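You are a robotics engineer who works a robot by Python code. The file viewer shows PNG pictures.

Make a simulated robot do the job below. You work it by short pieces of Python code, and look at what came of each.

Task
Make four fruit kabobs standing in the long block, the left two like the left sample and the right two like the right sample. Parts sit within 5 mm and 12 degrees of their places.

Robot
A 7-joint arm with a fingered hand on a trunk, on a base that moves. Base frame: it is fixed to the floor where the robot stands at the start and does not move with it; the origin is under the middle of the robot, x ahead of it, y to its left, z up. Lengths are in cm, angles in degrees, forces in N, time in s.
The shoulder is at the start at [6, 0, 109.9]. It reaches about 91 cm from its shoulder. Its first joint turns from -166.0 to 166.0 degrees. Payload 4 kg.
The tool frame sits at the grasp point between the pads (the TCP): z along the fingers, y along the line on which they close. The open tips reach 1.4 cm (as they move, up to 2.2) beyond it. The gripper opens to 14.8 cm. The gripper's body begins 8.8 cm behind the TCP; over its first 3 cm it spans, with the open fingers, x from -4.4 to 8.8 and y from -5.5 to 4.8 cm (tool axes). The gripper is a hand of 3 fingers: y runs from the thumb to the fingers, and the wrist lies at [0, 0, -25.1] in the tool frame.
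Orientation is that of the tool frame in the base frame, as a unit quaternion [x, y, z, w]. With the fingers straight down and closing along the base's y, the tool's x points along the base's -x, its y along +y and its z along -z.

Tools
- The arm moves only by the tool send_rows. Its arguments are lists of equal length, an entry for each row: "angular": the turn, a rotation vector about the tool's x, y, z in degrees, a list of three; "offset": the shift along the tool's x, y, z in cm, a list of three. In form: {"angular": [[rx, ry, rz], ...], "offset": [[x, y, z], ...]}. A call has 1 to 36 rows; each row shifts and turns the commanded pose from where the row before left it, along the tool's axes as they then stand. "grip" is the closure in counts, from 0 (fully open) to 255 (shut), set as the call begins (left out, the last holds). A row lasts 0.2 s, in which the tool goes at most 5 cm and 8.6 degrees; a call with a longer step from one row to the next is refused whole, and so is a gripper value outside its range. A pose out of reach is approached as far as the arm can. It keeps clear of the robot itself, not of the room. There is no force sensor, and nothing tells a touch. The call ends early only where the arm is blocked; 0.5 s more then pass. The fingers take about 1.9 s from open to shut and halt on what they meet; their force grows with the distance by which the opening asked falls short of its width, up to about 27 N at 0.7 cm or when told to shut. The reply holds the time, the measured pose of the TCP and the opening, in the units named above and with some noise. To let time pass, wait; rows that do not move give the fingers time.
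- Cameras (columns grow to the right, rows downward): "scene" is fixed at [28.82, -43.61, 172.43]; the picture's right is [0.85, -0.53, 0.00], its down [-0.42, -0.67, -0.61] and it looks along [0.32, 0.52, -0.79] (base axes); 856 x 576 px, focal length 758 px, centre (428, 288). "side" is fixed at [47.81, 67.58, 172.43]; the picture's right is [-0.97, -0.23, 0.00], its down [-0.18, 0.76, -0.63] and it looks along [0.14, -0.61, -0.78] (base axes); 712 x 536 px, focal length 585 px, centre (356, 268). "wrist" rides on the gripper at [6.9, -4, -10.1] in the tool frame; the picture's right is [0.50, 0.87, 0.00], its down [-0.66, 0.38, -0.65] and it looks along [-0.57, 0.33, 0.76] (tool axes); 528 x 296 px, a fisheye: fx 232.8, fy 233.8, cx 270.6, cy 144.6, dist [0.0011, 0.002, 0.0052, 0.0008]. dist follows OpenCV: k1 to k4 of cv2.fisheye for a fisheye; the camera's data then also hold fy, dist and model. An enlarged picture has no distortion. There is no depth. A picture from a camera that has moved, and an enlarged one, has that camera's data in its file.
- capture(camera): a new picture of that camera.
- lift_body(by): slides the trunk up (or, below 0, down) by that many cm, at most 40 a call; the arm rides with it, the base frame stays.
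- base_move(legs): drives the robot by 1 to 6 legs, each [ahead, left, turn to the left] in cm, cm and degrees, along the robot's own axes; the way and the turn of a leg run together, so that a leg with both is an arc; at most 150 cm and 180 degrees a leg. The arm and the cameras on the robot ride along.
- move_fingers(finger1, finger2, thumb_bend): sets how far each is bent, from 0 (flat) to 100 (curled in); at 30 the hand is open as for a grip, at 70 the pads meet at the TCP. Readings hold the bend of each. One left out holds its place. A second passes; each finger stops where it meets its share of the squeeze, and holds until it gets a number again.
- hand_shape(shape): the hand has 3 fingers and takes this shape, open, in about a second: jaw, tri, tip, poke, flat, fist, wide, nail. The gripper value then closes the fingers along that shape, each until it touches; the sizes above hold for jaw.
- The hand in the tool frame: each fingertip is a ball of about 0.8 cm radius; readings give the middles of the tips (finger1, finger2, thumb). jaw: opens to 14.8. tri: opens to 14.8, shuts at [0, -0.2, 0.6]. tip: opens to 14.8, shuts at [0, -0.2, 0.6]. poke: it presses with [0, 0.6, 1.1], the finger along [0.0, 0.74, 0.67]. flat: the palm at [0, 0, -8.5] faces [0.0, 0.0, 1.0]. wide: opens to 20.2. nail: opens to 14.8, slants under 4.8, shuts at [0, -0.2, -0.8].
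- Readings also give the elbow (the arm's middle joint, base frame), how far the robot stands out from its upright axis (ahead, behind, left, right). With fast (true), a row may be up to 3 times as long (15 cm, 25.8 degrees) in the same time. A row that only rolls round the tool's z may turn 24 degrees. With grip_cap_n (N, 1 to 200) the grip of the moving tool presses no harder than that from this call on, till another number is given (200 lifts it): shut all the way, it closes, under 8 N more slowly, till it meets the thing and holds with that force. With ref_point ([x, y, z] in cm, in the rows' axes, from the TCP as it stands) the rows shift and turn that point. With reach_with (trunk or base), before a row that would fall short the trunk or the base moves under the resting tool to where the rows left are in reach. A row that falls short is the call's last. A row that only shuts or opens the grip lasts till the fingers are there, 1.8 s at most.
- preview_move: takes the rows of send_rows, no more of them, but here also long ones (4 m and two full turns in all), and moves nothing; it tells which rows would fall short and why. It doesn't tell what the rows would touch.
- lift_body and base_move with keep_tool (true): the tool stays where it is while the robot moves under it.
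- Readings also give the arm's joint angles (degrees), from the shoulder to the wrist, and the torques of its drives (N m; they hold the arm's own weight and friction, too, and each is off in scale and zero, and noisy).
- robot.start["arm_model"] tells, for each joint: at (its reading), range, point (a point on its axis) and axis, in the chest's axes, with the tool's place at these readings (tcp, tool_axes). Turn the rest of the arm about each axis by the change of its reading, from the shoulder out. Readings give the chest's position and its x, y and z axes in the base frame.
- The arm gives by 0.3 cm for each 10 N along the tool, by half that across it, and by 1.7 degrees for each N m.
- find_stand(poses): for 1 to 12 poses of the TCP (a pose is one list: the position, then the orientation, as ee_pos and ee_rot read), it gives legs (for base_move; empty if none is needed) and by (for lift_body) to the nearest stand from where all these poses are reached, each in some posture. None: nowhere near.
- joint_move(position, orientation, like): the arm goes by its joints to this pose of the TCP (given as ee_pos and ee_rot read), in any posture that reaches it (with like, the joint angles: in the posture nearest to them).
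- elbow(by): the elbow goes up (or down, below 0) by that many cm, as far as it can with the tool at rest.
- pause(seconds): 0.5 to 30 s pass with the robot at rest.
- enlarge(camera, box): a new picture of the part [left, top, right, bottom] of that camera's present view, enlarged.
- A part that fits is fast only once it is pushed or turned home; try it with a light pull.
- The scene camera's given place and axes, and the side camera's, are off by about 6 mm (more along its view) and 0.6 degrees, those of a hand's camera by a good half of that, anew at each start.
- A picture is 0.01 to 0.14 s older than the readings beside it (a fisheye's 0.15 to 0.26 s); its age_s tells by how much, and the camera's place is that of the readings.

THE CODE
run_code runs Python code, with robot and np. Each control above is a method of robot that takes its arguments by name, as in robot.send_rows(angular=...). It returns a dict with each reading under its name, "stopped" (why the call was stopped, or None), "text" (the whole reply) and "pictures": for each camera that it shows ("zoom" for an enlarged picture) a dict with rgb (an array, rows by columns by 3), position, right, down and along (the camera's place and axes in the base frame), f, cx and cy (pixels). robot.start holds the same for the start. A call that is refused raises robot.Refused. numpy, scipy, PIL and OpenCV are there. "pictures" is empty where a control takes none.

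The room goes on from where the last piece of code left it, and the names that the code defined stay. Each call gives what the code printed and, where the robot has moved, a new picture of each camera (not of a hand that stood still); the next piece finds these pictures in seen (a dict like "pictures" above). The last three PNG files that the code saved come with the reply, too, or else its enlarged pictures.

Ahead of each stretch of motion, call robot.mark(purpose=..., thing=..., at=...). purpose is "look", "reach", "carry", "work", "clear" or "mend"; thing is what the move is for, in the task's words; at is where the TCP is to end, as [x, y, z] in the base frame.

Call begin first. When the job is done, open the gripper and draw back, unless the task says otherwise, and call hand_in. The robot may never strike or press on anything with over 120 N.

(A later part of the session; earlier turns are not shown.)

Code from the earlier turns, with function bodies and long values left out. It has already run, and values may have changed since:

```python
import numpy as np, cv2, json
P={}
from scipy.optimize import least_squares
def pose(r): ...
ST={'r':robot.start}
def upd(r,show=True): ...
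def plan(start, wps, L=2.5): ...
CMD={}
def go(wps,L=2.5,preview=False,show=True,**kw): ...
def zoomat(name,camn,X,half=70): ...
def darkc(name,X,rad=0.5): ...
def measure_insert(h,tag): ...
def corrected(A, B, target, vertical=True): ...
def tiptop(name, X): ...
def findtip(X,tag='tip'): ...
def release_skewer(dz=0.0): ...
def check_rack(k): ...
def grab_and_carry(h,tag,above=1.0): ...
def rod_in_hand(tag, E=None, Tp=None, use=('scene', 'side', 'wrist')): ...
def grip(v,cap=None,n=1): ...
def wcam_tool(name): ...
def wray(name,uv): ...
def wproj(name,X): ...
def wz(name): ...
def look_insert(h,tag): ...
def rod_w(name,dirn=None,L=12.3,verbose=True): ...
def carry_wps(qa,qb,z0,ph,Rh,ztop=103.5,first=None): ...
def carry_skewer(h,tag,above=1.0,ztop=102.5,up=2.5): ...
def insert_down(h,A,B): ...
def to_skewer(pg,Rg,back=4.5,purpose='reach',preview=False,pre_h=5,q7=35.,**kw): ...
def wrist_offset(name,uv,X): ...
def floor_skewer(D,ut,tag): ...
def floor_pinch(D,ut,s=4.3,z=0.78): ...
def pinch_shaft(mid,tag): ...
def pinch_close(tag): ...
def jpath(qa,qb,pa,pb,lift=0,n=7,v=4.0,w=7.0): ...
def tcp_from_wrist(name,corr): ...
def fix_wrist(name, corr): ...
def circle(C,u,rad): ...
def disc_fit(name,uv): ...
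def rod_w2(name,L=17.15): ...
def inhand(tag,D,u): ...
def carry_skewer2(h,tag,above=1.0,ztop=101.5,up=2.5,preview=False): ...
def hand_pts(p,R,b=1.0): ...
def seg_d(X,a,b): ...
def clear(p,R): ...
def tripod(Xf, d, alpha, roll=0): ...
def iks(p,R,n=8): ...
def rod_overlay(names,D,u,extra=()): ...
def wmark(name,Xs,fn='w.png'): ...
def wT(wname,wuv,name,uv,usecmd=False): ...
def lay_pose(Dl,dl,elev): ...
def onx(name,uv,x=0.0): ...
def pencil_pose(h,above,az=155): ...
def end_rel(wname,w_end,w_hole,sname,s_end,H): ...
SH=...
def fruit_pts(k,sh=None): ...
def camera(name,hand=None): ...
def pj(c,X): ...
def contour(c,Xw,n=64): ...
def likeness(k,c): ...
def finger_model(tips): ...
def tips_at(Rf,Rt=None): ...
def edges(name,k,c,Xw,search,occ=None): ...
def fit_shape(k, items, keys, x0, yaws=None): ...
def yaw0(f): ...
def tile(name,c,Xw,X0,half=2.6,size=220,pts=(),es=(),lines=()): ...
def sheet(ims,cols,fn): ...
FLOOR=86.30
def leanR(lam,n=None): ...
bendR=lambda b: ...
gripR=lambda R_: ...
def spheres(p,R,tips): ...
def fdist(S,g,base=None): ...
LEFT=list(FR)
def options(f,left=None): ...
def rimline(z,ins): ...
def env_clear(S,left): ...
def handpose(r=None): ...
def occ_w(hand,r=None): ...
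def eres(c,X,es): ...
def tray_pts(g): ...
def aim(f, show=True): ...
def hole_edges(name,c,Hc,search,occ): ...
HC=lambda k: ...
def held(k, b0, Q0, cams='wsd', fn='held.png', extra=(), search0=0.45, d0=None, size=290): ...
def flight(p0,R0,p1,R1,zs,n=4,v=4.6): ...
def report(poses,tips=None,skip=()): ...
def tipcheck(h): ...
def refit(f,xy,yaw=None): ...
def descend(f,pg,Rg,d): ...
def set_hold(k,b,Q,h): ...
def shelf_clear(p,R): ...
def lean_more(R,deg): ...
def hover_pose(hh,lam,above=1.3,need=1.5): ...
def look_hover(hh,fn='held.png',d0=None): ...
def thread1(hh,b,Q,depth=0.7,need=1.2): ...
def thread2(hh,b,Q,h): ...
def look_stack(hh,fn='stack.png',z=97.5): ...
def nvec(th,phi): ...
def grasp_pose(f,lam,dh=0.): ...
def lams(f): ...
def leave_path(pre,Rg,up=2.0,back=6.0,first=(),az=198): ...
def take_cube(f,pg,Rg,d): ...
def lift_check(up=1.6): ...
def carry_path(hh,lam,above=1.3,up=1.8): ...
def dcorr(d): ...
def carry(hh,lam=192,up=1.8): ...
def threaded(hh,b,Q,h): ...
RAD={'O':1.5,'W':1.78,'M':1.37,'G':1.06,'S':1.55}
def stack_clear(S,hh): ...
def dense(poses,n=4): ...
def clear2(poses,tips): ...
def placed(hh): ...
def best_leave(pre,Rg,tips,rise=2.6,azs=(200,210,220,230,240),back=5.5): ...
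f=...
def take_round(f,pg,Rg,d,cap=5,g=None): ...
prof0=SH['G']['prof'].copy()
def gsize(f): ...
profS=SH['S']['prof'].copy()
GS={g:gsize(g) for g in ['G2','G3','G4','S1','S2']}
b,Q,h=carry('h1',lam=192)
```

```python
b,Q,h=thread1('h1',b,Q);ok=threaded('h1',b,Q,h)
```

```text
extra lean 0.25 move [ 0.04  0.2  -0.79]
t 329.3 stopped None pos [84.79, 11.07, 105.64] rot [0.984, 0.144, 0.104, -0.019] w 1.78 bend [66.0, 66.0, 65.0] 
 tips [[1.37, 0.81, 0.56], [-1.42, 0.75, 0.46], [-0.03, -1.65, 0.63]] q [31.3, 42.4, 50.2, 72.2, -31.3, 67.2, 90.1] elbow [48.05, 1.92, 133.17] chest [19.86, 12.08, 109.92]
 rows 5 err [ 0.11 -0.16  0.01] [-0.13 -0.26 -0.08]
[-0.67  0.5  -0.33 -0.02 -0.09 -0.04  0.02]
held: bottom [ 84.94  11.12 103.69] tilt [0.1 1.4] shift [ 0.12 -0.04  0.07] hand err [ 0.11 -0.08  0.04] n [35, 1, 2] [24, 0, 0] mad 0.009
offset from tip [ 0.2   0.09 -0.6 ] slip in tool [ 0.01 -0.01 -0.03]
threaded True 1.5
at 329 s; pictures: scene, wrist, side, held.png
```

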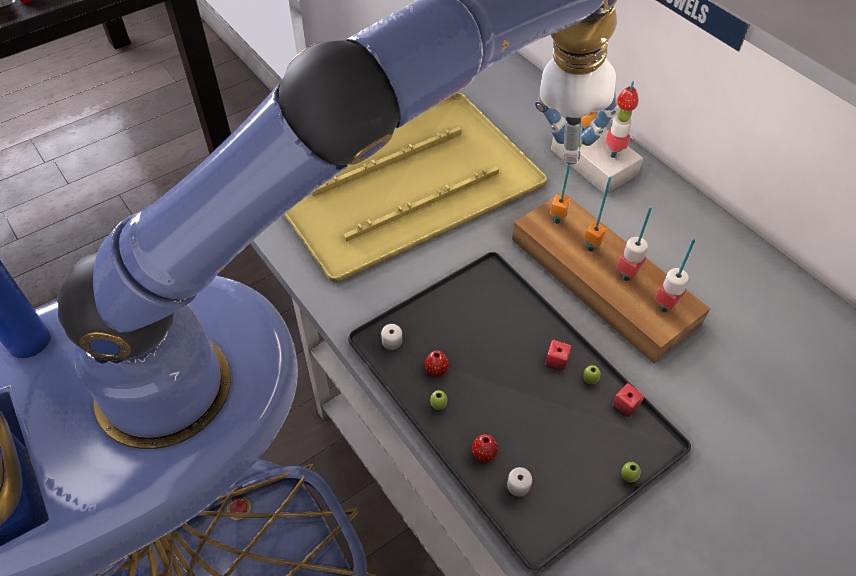

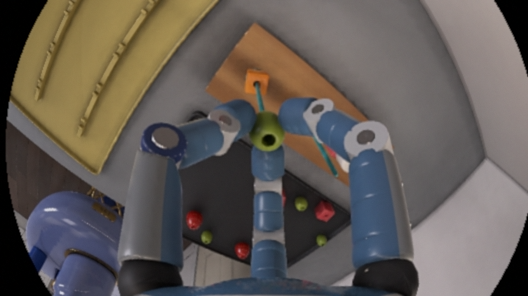

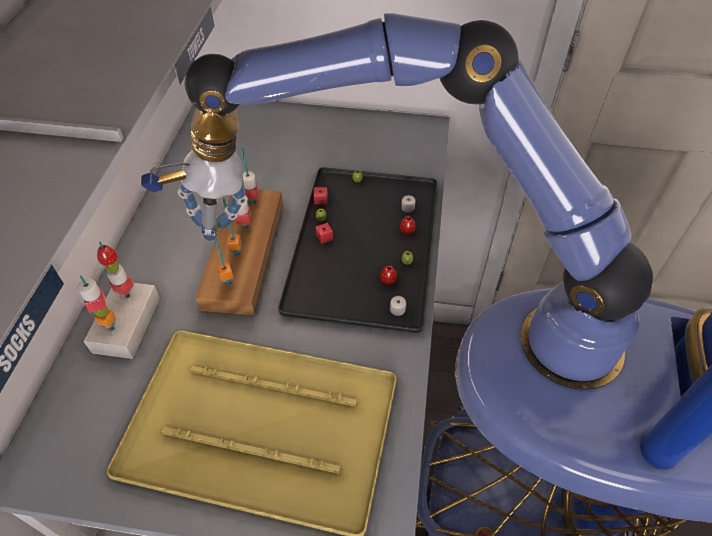

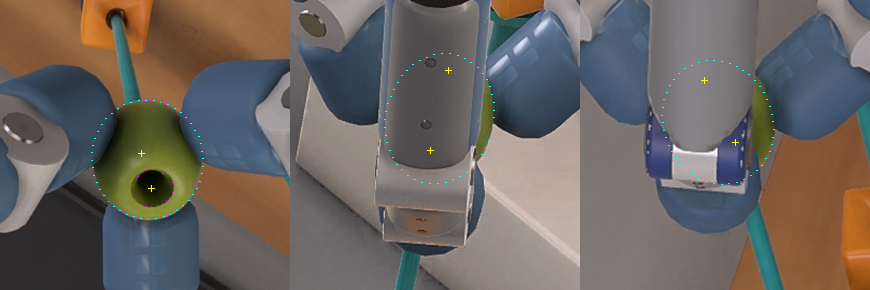

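```python
r=thread2('h1',b,Q,h)
robot.mark(purpose='clear',thing='grape',at=CMD['pose'][0].tolist())
r=grip(gripR(2.3),5);placed('h1')
look_stack('h1',z=96)
f='G2';print([o for o in options(f) if 190<=o[0]<=220])
pg,Rg,tips,Rt=grasp_pose(f,205);pre=pg+[0,0,3];wps=best_leave(pre,Rg,tips)
```

```text
release with bottom at 94.6 slide 0.3
t 331.3 stopped None pos [84.73, 11.06, 96.67] rot [0.984, 0.144, 0.104, -0.019] w 1.79 bend [66.0, 66.0, 65.0] 
 tips [[1.37, 0.81, 0.56], [-1.4, 0.75, 0.58], [-0.03, -1.65, 0.63]] q [31.2, 47.3, 46.9, 80.6, -35.8, 55.3, 93.6] elbow [49.91, 0.82, 130.94] chest [19.87, 12.08, 109.87]
 rows 8 err [ 0.21 -0.07  0.13] [-0.13 -0.26 -0.08]
[ 0.3  -0.97  0.73  0.09  0.08  0.08  0.02]
t 332.6 stopped None pos [84.72, 11.07, 96.71] rot [0.984, 0.145, 0.104, -0.019] w 2.87 bend [62.0, 62.0, 62.0] 
 tips [[1.95, 1.1, 0.62], [-2.01, 1.16, 0.54], [0.04, -2.3, 0.6]] q [31.2, 47.3, 46.9, 80.6, -35.8, 55.3, 93.6] elbow [49.91, 0.82, 130.94] chest [19.86, 12.08, 109.87]
h1 ['O', 'G'] 96.86
[(190, 0.86, 'rim'), (195, 1.0, 'rim'), (200, 1.16, 'rim'), (205, 1.34, 'rim'), (210, 1.33, 'rim'), (215, 1.2, 'rim'), (220, 1.07, 'rim')]
leave az 220 {'h2': 1.12, 'h1': 0.57, 'fh1': 0.13}
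at 333 s; pictures: scene, wrist, side, stack.png
```

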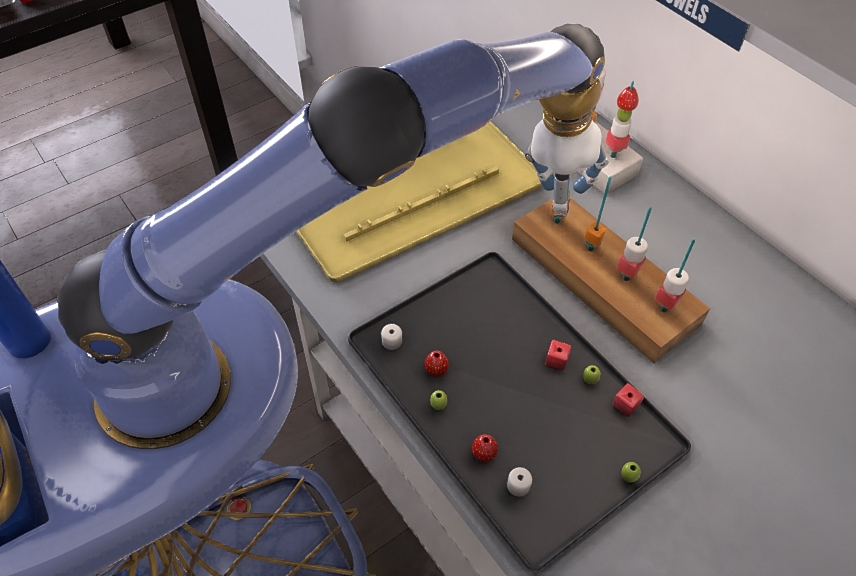

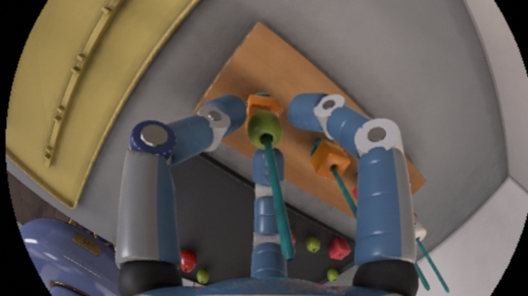

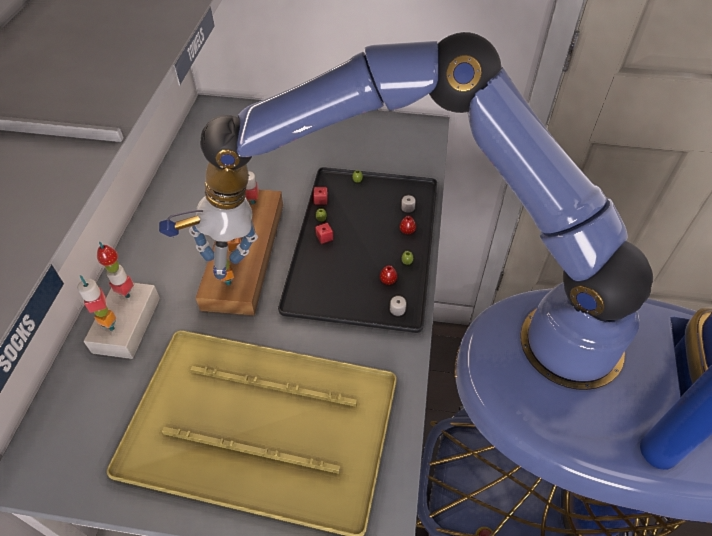

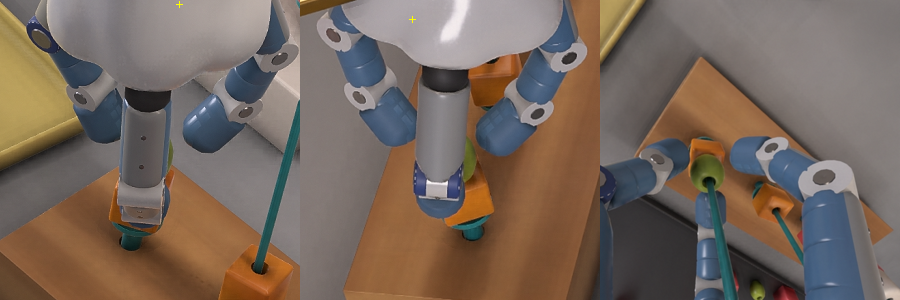

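```python
go(wps,L=2.0,preview=True);report(plan(CMD['pose'],wps,2.0),tips)
robot.mark(purpose='reach',thing='grape',at=pg.tolist())
r=go(wps,L=2.0)
d=aim(f)
look_stack('h1')
```

```text
13 rows: every row is in reach
fingertips at the last pose, as now bent (base frame): [[57.2, -4.0, 91.3], [54.1, -6.2, 90.3], [53.7, -2.3, 90.7]]
{'h3': 7.5, 'h4': 13.9, 'h2': 1.2, 'h1': 0.7, 'shelf': 4.2, 'fruit': 1.3}
t 335.6 stopped None pos [54.89, -4.33, 91.49] rot [0.946, 0.299, 0.125, -0.014] w 2.92 bend [62.0, 62.0, 62.0] 
 tips [[1.95, 1.1, 0.62], [-2.01, 1.16, 0.54], [0.04, -2.3, 0.6]] q [100.0, 28.7, 69.2, 137.7, -32.7, 27.1, 48.5] elbow [25.99, -5.42, 138.62] chest [19.85, 12.07, 109.9]
 rows 13 err [ 0.11 -0.24  0.19] [-0.28 -0.07  0.04]
hand error [ 0.17 -0.1   0.13] reading [ 0.11 -0.24  0.19] [('G2', 50), ('S1', 64), ('S2', 50)] mad 0.009
at 336 s; pictures: scene, wrist, side, aim.png, stack.png
```

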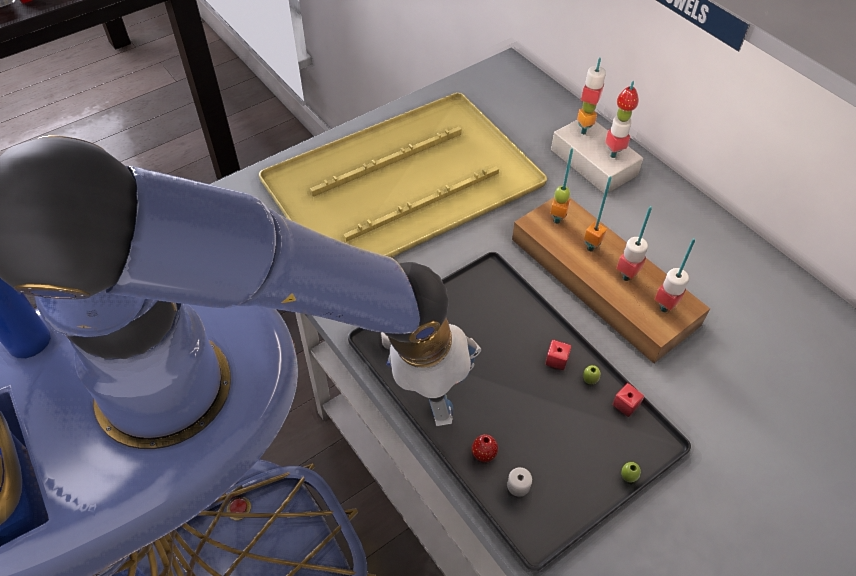

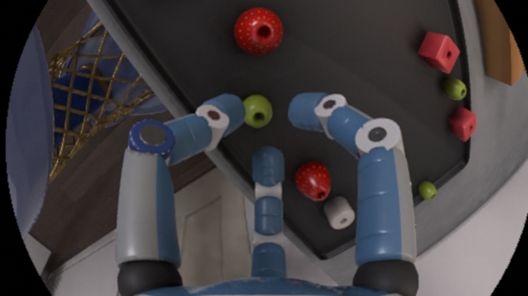

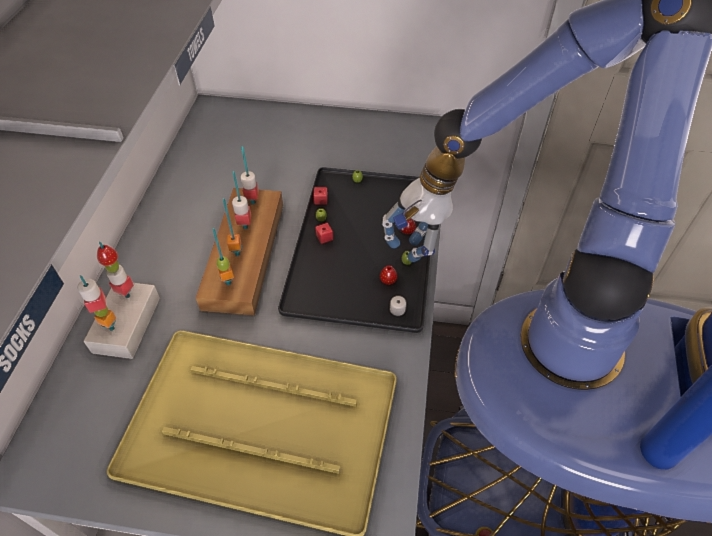

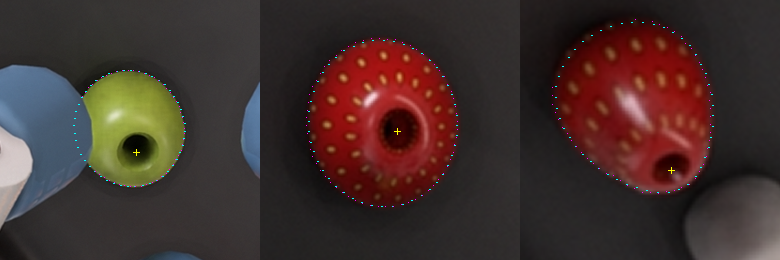

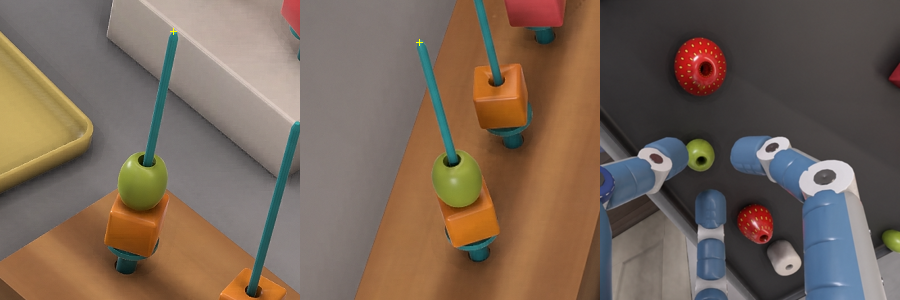

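```python
dd=d.copy();dd[:2]*=0.85;dd[2]=0.05
b,Q,h=take_round(f,pg,Rg,dd)
```

```text
t 337.1 stopped None pos [54.76, -4.26, 88.28] rot [0.946, 0.299, 0.124, -0.014] w 2.92 bend [62.0, 62.0, 62.0] 
 tips [[1.95, 1.1, 0.62], [-1.93, 1.05, 0.6], [0.04, -2.3, 0.6]] q [92.3, 31.2, 59.7, 138.9, -40.4, 21.7, 54.2] elbow [28.24, -6.88, 137.72] chest [19.84, 12.08, 109.86]
 rows 5 err [ 0.12 -0.25  0.03] [-0.32  0.03  0.05]
t 338.2 stopped None pos [54.78, -4.25, 88.24] rot [0.946, 0.299, 0.125, -0.014] w 1.58 bend [65.0, 66.0, 66.0] 
 tips [[1.54, 0.84, 0.6], [-1.32, 0.83, 0.56], [-0.05, -1.56, 0.57]] q [92.2, 31.2, 59.7, 138.9, -40.4, 21.7, 54.2] elbow [28.24, -6.88, 137.72] chest [19.85, 12.07, 109.85]
[-0.18, -7.7, 1.76, -3.05, 0.02, -0.27, 0.06]
held: bottom [55.11 -4.2  86.31] tilt [-1.   0.2] shift [ 0.17 -0.17  0.01] hand err [ 0.1  -0.2   0.11] n [33, 4, 28] [24, 0, 24] mad 0.016
in tool: bottom [-0.2   0.12  2.07] axis [ 0.234  0.033 -0.972] lean 13.7
at 338 s; pictures: scene, wrist, side, held.png
```

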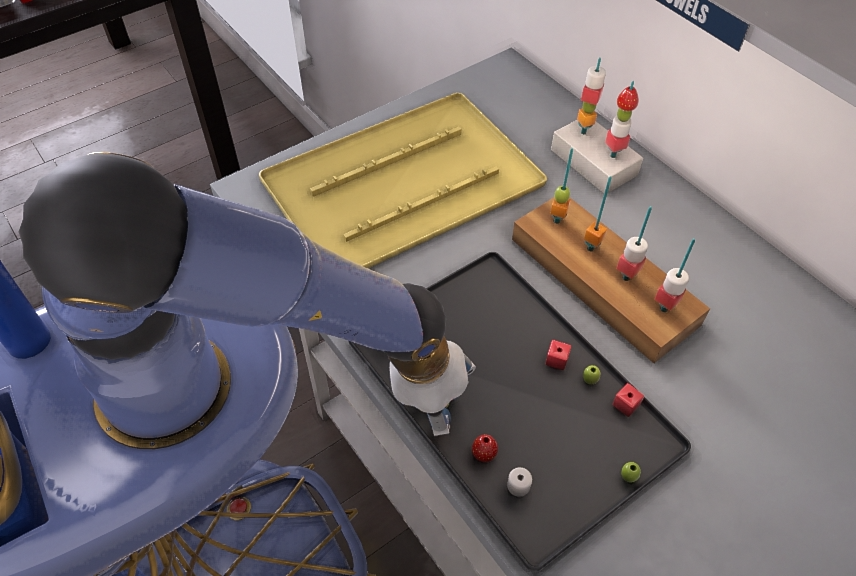

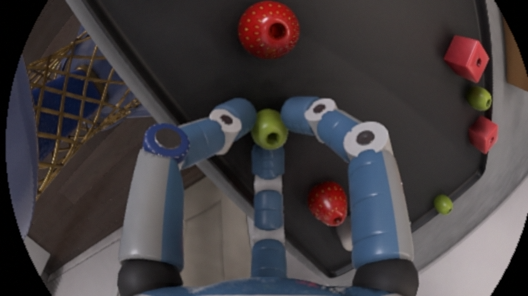

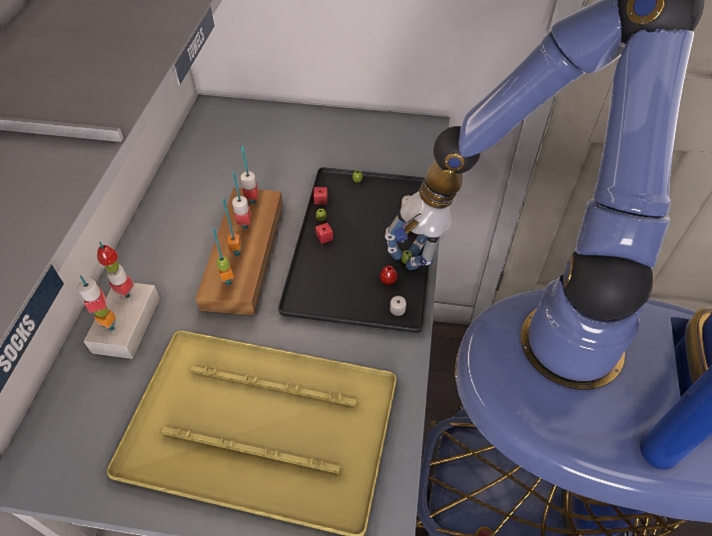

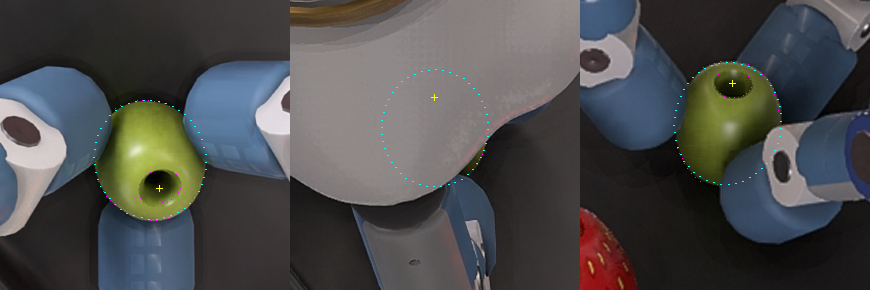

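```python
LEFT.remove(f)
b,Q,h=carry('h2',lam=192,up=3.4)
```

```text
{'h3': 5.4, 'h4': 11.4, 'h2': 1.9, 'h1': 4.7, 'shelf': 2.1, 'fruit': 2.5}
piece clear {'h3': 5.4, 'h4': 11.9, 'h2': 0.8, 'h1': 5.5}
t 341.1 stopped None pos [85.44, 4.44, 107.64] rot [0.978, 0.171, 0.117, -0.002] w 1.82 bend [65.0, 66.0, 65.0] 
 tips [[1.47, 0.83, 0.47], [-1.32, 0.95, 0.59], [-0.13, -1.46, 0.54]] q [37.9, 43.9, 53.8, 67.9, -34.2, 70.2, 81.0] elbow [47.11, -0.89, 132.66] chest [19.87, 12.11, 109.85]
 rows 13 err [ 0.19  0.08 -0.  ] [-0.27  0.16 -0.12]
held: bottom [ 85.82   4.25 105.66] tilt [-2.4  1.5] shift [0.19 0.01 0.07] hand err [ 0.19  0.08 -0.  ] n [35, 0, 0] [24, 0, 0] mad 0.008
offset from tip [ 0.24 -0.03  1.37]
in tool: bottom [-0.17  0.24  2.  ] axis [ 0.202 -0.004 -0.979] lean 11.7
slip [ 0.03  0.12 -0.07]
at 341 s; pictures: scene, wrist, side, held.png
```

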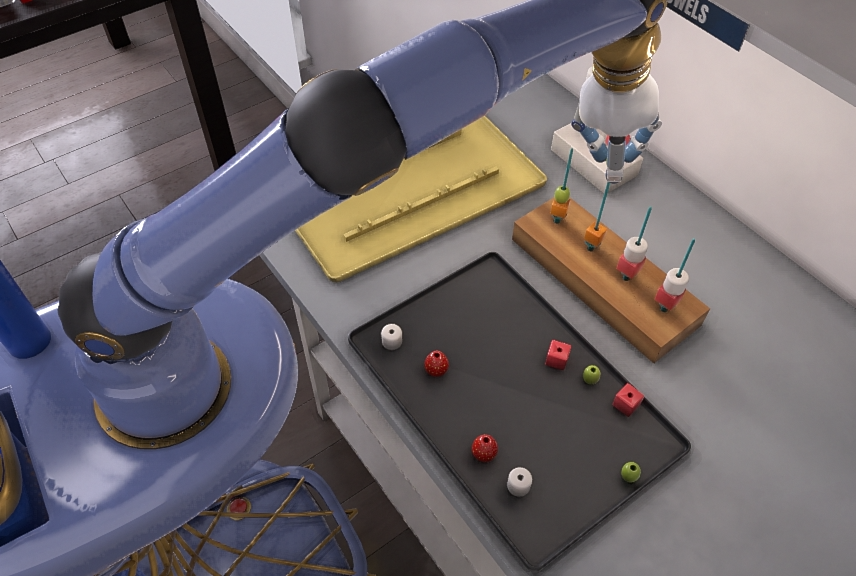

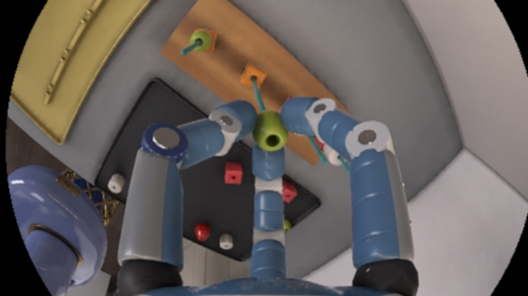

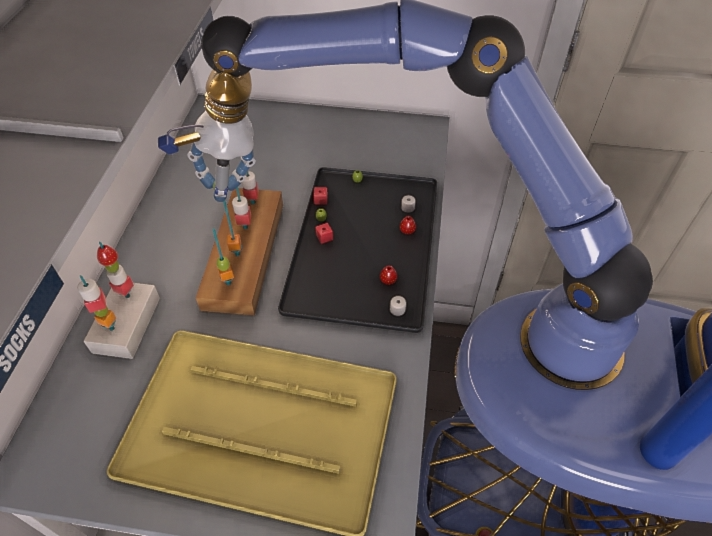

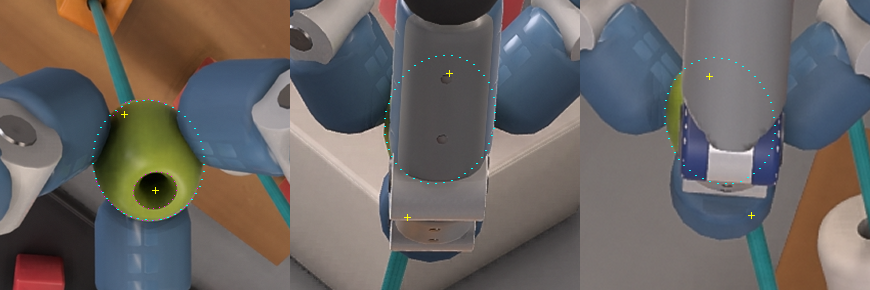

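```python
b=b+np.array([-0.045,0.04,0])
b,Q,h=thread1('h2',b,Q);ok=threaded('h2',b,Q,h)
```

```text
extra lean 0.0 move [-0.2  -0.01 -0.92]
t 342.4 stopped None pos [85.38, 4.21, 105.57] rot [0.98, 0.17, 0.098, -0.02] w 1.84 bend [65.0, 66.0, 65.0] 
 tips [[1.47, 0.83, 0.47], [-1.32, 0.95, 0.59], [-0.13, -1.46, 0.54]] q [37.3, 46.5, 52.9, 66.6, -33.4, 71.3, 80.1] elbow [48.23, -1.21, 131.38] chest [19.89, 12.11, 109.85]
 rows 5 err [ 0.25 -0.08 -0.02] [-0.1   0.31 -0.01]
[-0.56 -0.5   0.17  0.18  0.14 -0.01 -0.05]
held: bottom [ 85.64   4.26 103.67] tilt [-0.4 -0.9] shift [0.2  0.08 0.07] hand err [ 0.19  0.08 -0.  ] n [33, 0, 0] [24, 0, 0] mad 0.006
offset from tip [ 0.06 -0.02 -0.62] slip in tool [ 0.03 -0.01 -0.07]
threaded True 0.9
at 342 s; pictures: scene, wrist, side, held.png
```

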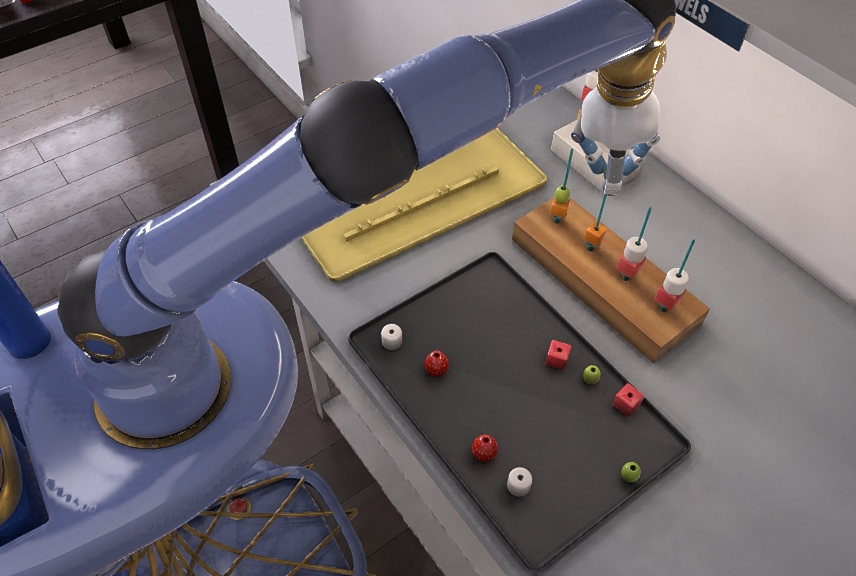

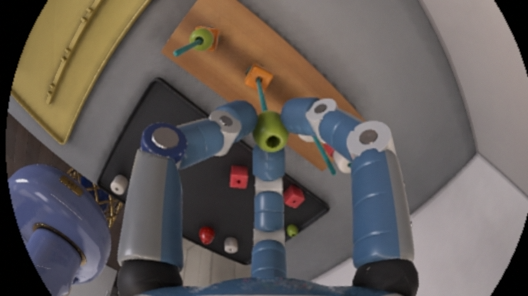

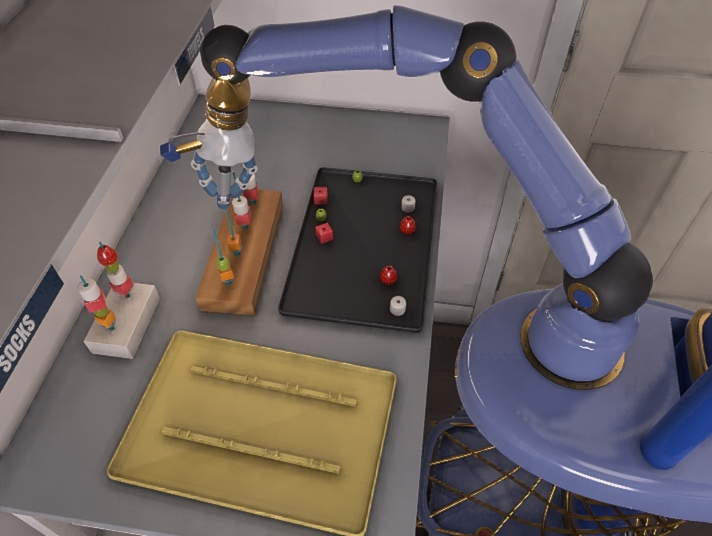

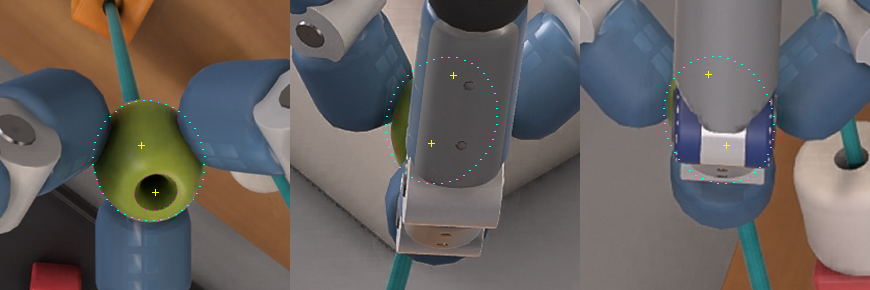

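```python
r=thread2('h2',b,Q,h)
robot.mark(purpose='clear',thing='grape',at=CMD['pose'][0].tolist())
r=grip(gripR(2.3),5);placed('h2')
look_stack('h2',z=96)
for g in ['W1','W3']: print(g,options(g))
for g in ['G3','G4']: print(g,[o for o in options(g) if 125<=o[0]<=260])
```

```text
release with bottom at 94.6 slide 0.3
t 344.5 stopped None pos [85.17, 4.33, 96.58] rot [0.98, 0.17, 0.099, -0.019] w 1.9 bend [66.0, 66.0, 65.0] 
 tips [[1.47, 0.83, 0.47], [-1.41, 0.74, 0.64], [-0.02, -1.63, 0.54]] q [38.2, 51.1, 50.0, 76.0, -37.7, 59.0, 83.6] elbow [49.28, -2.6, 129.29] chest [19.84, 12.13, 109.97]
 rows 8 err [0.07 0.   0.06] [-0.19  0.18 -0.03]
[-0.58  0.04  0.16 -0.02  0.04  0.14 -0.07]
t 345.7 stopped None pos [85.16, 4.34, 96.59] rot [0.98, 0.17, 0.099, -0.019] w 2.96 bend [62.0, 62.0, 62.0] 
 tips [[1.9, 1.05, 0.66], [-1.91, 1.22, 0.6], [-0.04, -2.33, 0.68]] q [38.2, 51.1, 50.0, 76.0, -37.6, 59.0, 83.6] elbow [49.28, -2.6, 129.29] chest [19.84, 12.13, 109.97]
h2 ['O', 'G'] 96.86
W1 [(38, 0.66, 'G3'), (128, 1.71, 'rim'), (218, 0.51, 'G3'), (308, 1.12, 'rim')]
W3 [(13, 0.34, 'rim'), (103, 0.02, 'rim'), (193, 0.43, 'rim'), (283, -0.36, 'rim')]
G3 [(125, 0.61, 'rim'), (130, 0.73, 'rim'), (135, 0.84, 'W3'), (140, 0.84, 'W1'), (145, 0.58, 'W1'), (150, 0.35, 'W1'), (155, 0.17, 'W1'), (160, 0.02, 'W1'), (165, -0.14, 'W1'), (170, -0.28, 'W1'), (175, -0.39, 'W1'), (180, -0.47, 'W1'), (185, -0.53, 'W1'), (190, -0.56, 'W1'), (195, -0.58, 'W1'), (200, -0.59, 'W1'), (205, -0.5, 'W1'), (210, -0.3, 'W1'), (215, -0.05, 'W1'), (220, 0.11, 'W3'), (225, -0.2, 'W3'), (230, -0.45, 'W3'), (235, -0.57, 'W3'), (240, -0.61, 'W3'), (245, -0.63, 'W3'), (250, -0.63, 'W3'), (255, -0.61, 'W3'), (260, -0.57, 'W3')]
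G4 [(125, 0.39, 'rim'), (130, 0.38, 'rim'), (135, 0.37, 'rim'), (140, 0.36, 'rim'), (145, 0.35, 'rim'), (150, 0.35, 'rim'), (155, 0.35, 'rim'), (160, 0.2, 'rim'), (165, 0.04, 'rim'), (170, -0.12, 'rim'), (175, -0.27, 'rim'), (180, -0.4, 'rim'), (185, -0.5, 'rim'), (190, -0.57, 'rim'), (195, -0.62, 'rim'), (200, -0.63, 'rim'), (205, -0.61, 'rim'), (210, -0.59, 'rim'), (215, -0.56, 'rim'), (220, -0.53, 'rim'), (225, -0.5, 'rim'), (230, -0.49, 'rim'), (235, -0.49, 'rim'), (240, -0.49, 'rim'), (245, -0.51, 'rim'), (250, -0.53, 'rim'), (255, -0.56, 'rim'), (260, -0.59, 'rim')]
at 346 s; pictures: scene, wrist, side, stack.png
```

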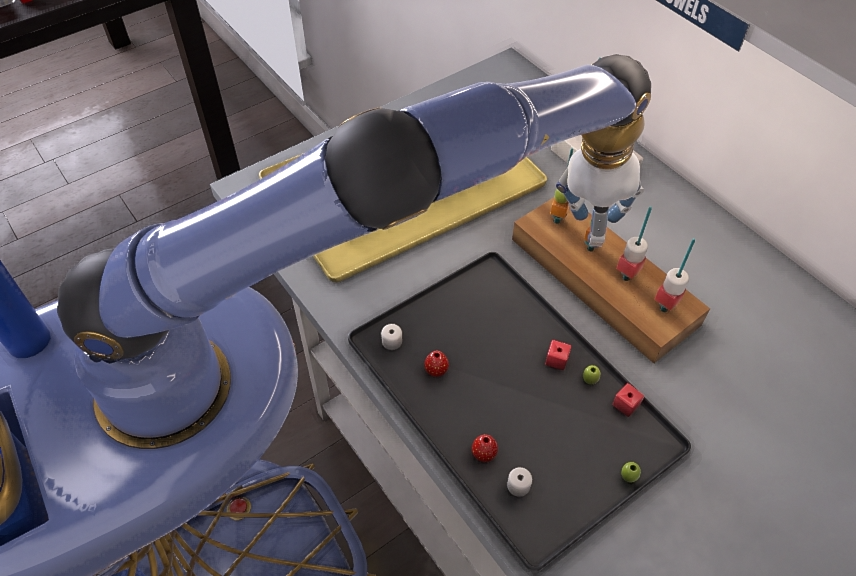

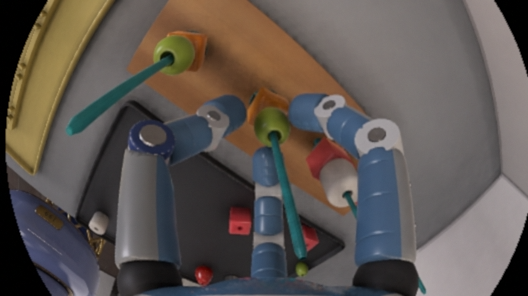

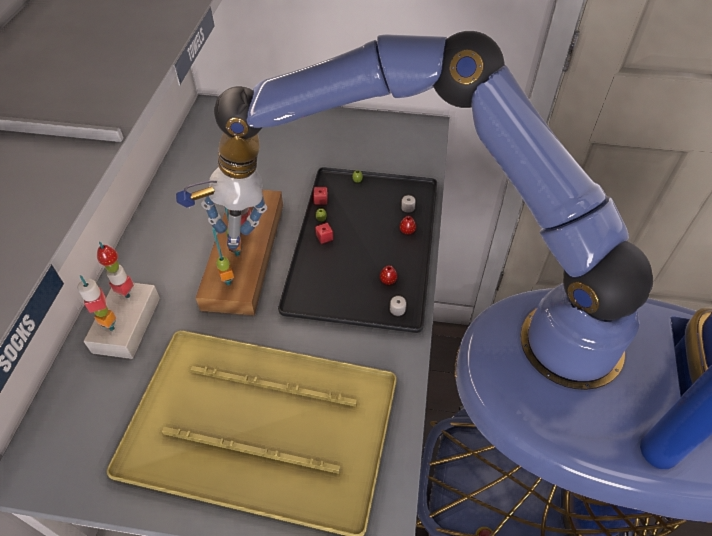

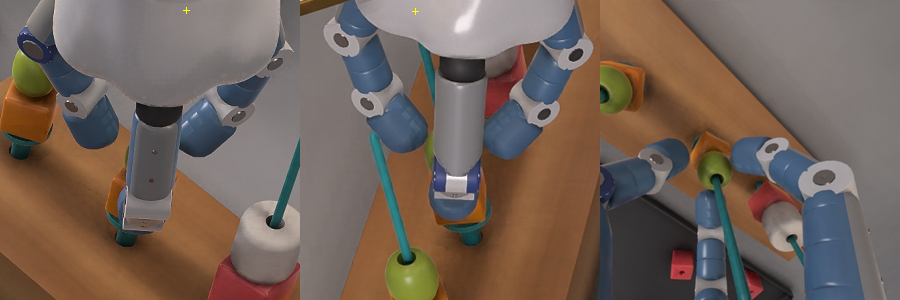

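```python
f='W1';pg,Rg,tips,Rt=grasp_pose(f,lams(f)[2]);pre=pg+[0,0,4.2];tb=70-(Rt-0.8)/0.185
wps=best_leave(pre,Rg,tips_at(2.3));poses=plan(CMD['pose'],wps,2.0);report(poses,tips_at(2.3));print(np.round([p for p,R in poses],1));print(clear2([(pre,Rg),(pg,Rg)],tips))
robot.mark(purpose='reach',thing='melon cube',at=pg.tolist())
r=go(wps,L=2.0)
r=upd(robot.move_fingers(finger1=67.5,finger2=67.5,thumb_bend=float(tb)))
d=aim(f)
look_stack('h2')
```

```text
leave az 220 {'h3': 1.01, 'fh3': 2.52, 'h2': 0.37, 'fh2': -0.1, 'h1': 1.64, 'fh1': 1.94}
{'h3': 1.3, 'h4': 6.7, 'h2': 0.4, 'h1': 1.6, 'shelf': 4.2, 'fruit': 2.1}
[[85.1  4.3 97. ]
 [84.9  4.2 98.2]
 [83.9  3.3 99.2]
 [82.   1.7 99.5]
 [79.7 -0.5 98.9]
 [77.  -3.3 97.5]
 [74.4 -6.  95.9]
 [72.9 -7.5 94.3]
 [72.7 -7.7 93.1]
 [72.7 -7.7 92.6]]
{}
t 348.3 stopped None pos [72.9, -7.79, 92.76] rot [0.937, 0.319, 0.133, -0.044] w 2.97 bend [62.0, 62.0, 62.0] 
 tips [[2.04, 1.04, 0.61], [-1.91, 1.22, 0.6], [-0.04, -2.33, 0.68]] q [70.9, 49.9, 60.0, 98.8, -37.6, 48.3, 51.7] elbow [37.67, -12.4, 129.99] chest [19.89, 12.01, 109.68]
 rows 10 err [ 0.2  -0.05  0.13] [-0.04 -0.17 -0.07]
t 349.5 stopped None pos [72.91, -7.77, 92.78] rot [0.938, 0.319, 0.131, -0.045] w 3.09 bend [65.0, 65.0, 55.0] 
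 tips [[1.52, 0.79, 0.54], [-1.39, 0.83, 0.55], [0.01, -3.48, 0.6]] q [70.9, 49.8, 60.0, 98.8, -37.6, 48.4, 51.8] elbow [37.67, -12.4, 129.99] chest [19.89, 12.01, 109.68]
hand error [ 0.23 -0.03  0.02] reading [ 0.21 -0.03  0.15] [('W1', 50), ('W3', 32), ('G3', 18)] mad 0.008
at 349 s; pictures: scene, wrist, side, aim.png, stack.png
```

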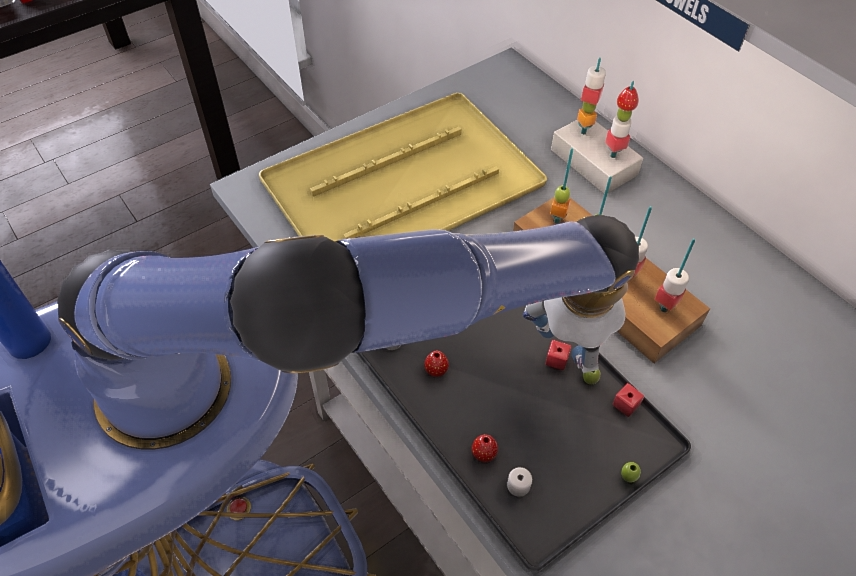

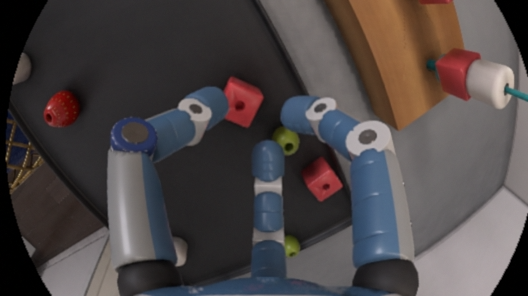

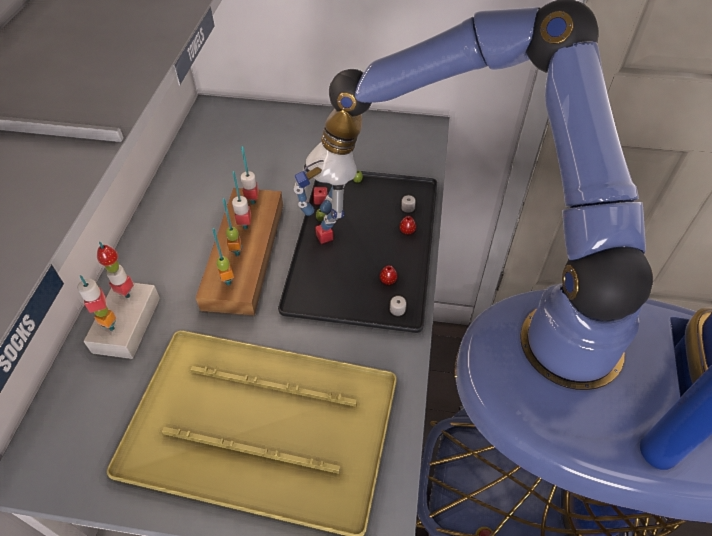

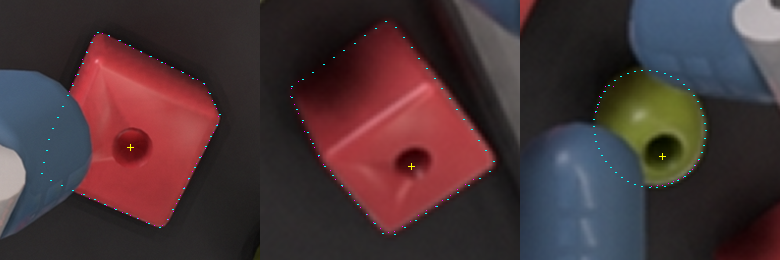

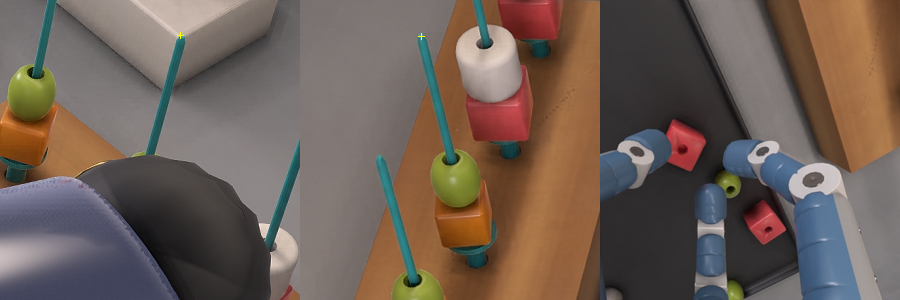

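```python
dd=d.copy();dd[:2]*=0.8;dd[2]=0.0
def descend(f,pg,Rg,d):
    p=pg-d
    r=go([(p+[0,0,1.2],Rg,1.2),(p,Rg,0.7)],L=1.4,grip_cap_n=5);print(r['joint torques']);return r
b,Q,h=take_cube(f,pg,Rg,dd)
```

```text
t 351.2 stopped None pos [72.78, -7.76, 88.4] rot [0.937, 0.319, 0.132, -0.045] w 3.23 bend [67.0, 67.0, 53.0] 
 tips [[1.12, 0.68, 0.52], [-1.23, 0.66, 0.58], [-0.07, -3.84, 0.63]] q [68.8, 52.8, 55.5, 100.2, -40.2, 43.1, 52.4] elbow [38.93, -13.17, 128.57] chest [19.89, 12.01, 109.68]
 rows 6 err [ 0.26 -0.05 -0.03] [ 0.03 -0.03 -0.05]
[-0.31, -13.66, 4.13, -3.62, 0.07, -0.26, 0.0]
t 352.5 stopped None pos [72.79, -7.75, 88.39] rot [0.937, 0.32, 0.132, -0.046] w 2.58 bend [67.0, 66.0, 59.0] 
 tips [[1.15, 0.82, 0.59], [-1.15, 0.84, 0.61], [0.05, -3.03, 0.69]] q [68.7, 52.8, 55.5, 100.2, -40.2, 43.1, 52.4] elbow [38.87, -13.11, 128.59] chest [19.89, 12.01, 109.68]
t 353.4 stopped None pos [72.79, -7.75, 88.38] rot [0.937, 0.32, 0.132, -0.046] w 2.56 bend [67.0, 67.0, 59.0] 
 tips [[1.22, 0.81, 0.56], [-1.1, 0.68, 0.57], [-0.03, -3.23, 0.71]] q [68.7, 52.8, 55.4, 100.1, -40.2, 43.1, 52.4] elbow [38.87, -13.11, 128.59] chest [19.89, 12.01, 109.68]
[0.04, -13.76, 4.28, -3.66, 0.17, -0.16, -0.02]
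held: bottom [72.19 -6.76 86.28] tilt [ 0.1 -1.8] shift [ 0.11 -0.12 -0.02] hand err [ 0.24 -0.12  0.02] n [47, 11, 30] [24, 0, 24] mad 0.01
in tool: bottom [-0.4  -1.2   2.13] axis [ 0.259  0.024 -0.966] lean 15.1
at 353 s; pictures: scene, wrist, side, held.png
```

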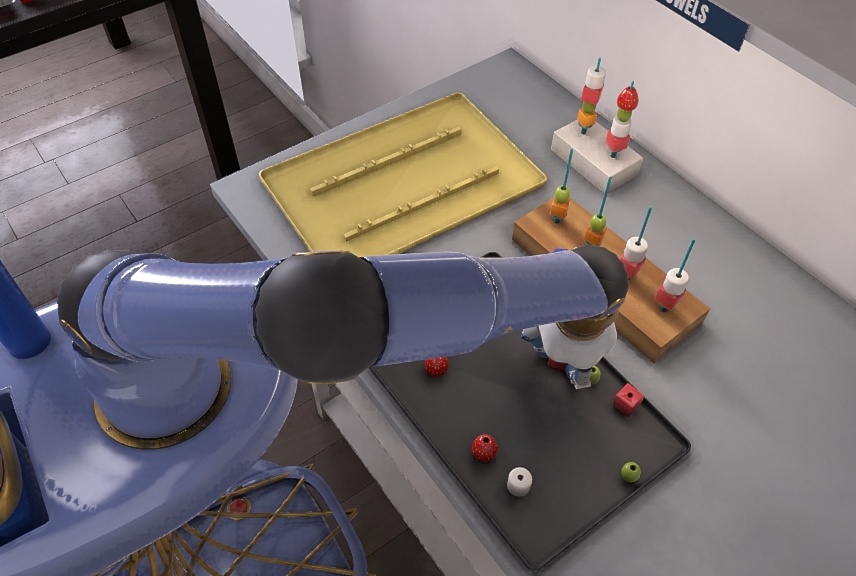

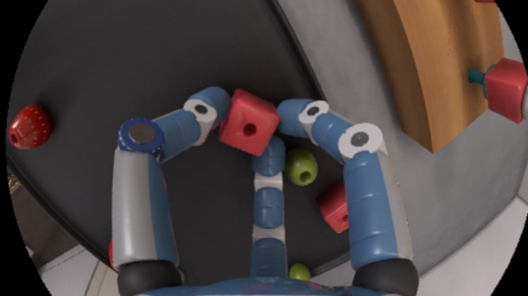

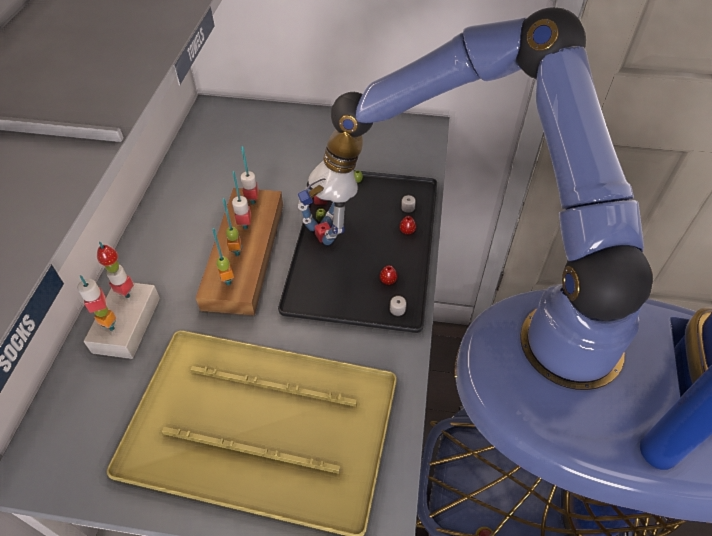

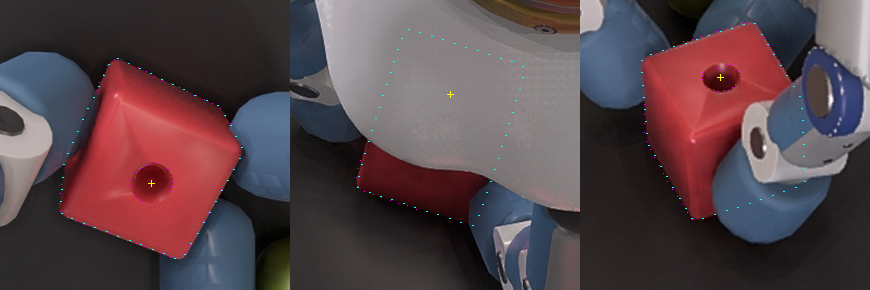

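```python
LEFT.remove(f)
wps,ph,Rh=carry_path('h1',192,up=3.2);c=clear2(dense(plan(CMD['pose'],wps,2.5)),ST['r']['fingertips']);print(c)
if min(c.values())>1.2: b,Q,h=carry('h1',lam=192,up=3.2)
```

```text
{'h1': 2.26, 'shelf': 2.56}
{'h3': 5.5, 'h4': 8.6, 'h2': 3.3, 'h1': 2.3, 'shelf': 2.6, 'fruit': 1.1}
piece clear {'h3': 7.9, 'h4': 12.3, 'h2': 3.8, 'h1': 0.8}
t 356.2 stopped None pos [85.08, 9.85, 107.8] rot [0.98, 0.152, 0.131, -0.005] w 2.52 bend [67.0, 67.0, 59.0] 
 tips [[1.22, 0.81, 0.56], [-1.24, 0.73, 0.61], [-0.03, -3.23, 0.71]] q [35.3, 41.4, 55.2, 73.4, -35.1, 66.6, 90.3] elbow [46.85, 0.88, 133.97] chest [19.96, 12.16, 109.86]
 rows 12 err [ 0.16 -0.04  0.02] [-0.33 -0.05  0.22]
held: bottom [ 84.87  11.04 105.65] tilt [1.3 1.7] shift [0.16 0.05 0.06] hand err [0.25 0.14 0.21] n [44, 24, 15] [24, 0, 0] mad 0.01
offset from tip [0.13 0.01 1.36]
in tool: bottom [-0.58 -1.11  2.24] axis [ 0.287  0.005 -0.958] lean 16.7
slip [-0.18  0.08  0.11]
at 356 s; pictures: scene, wrist, side, held.png
```

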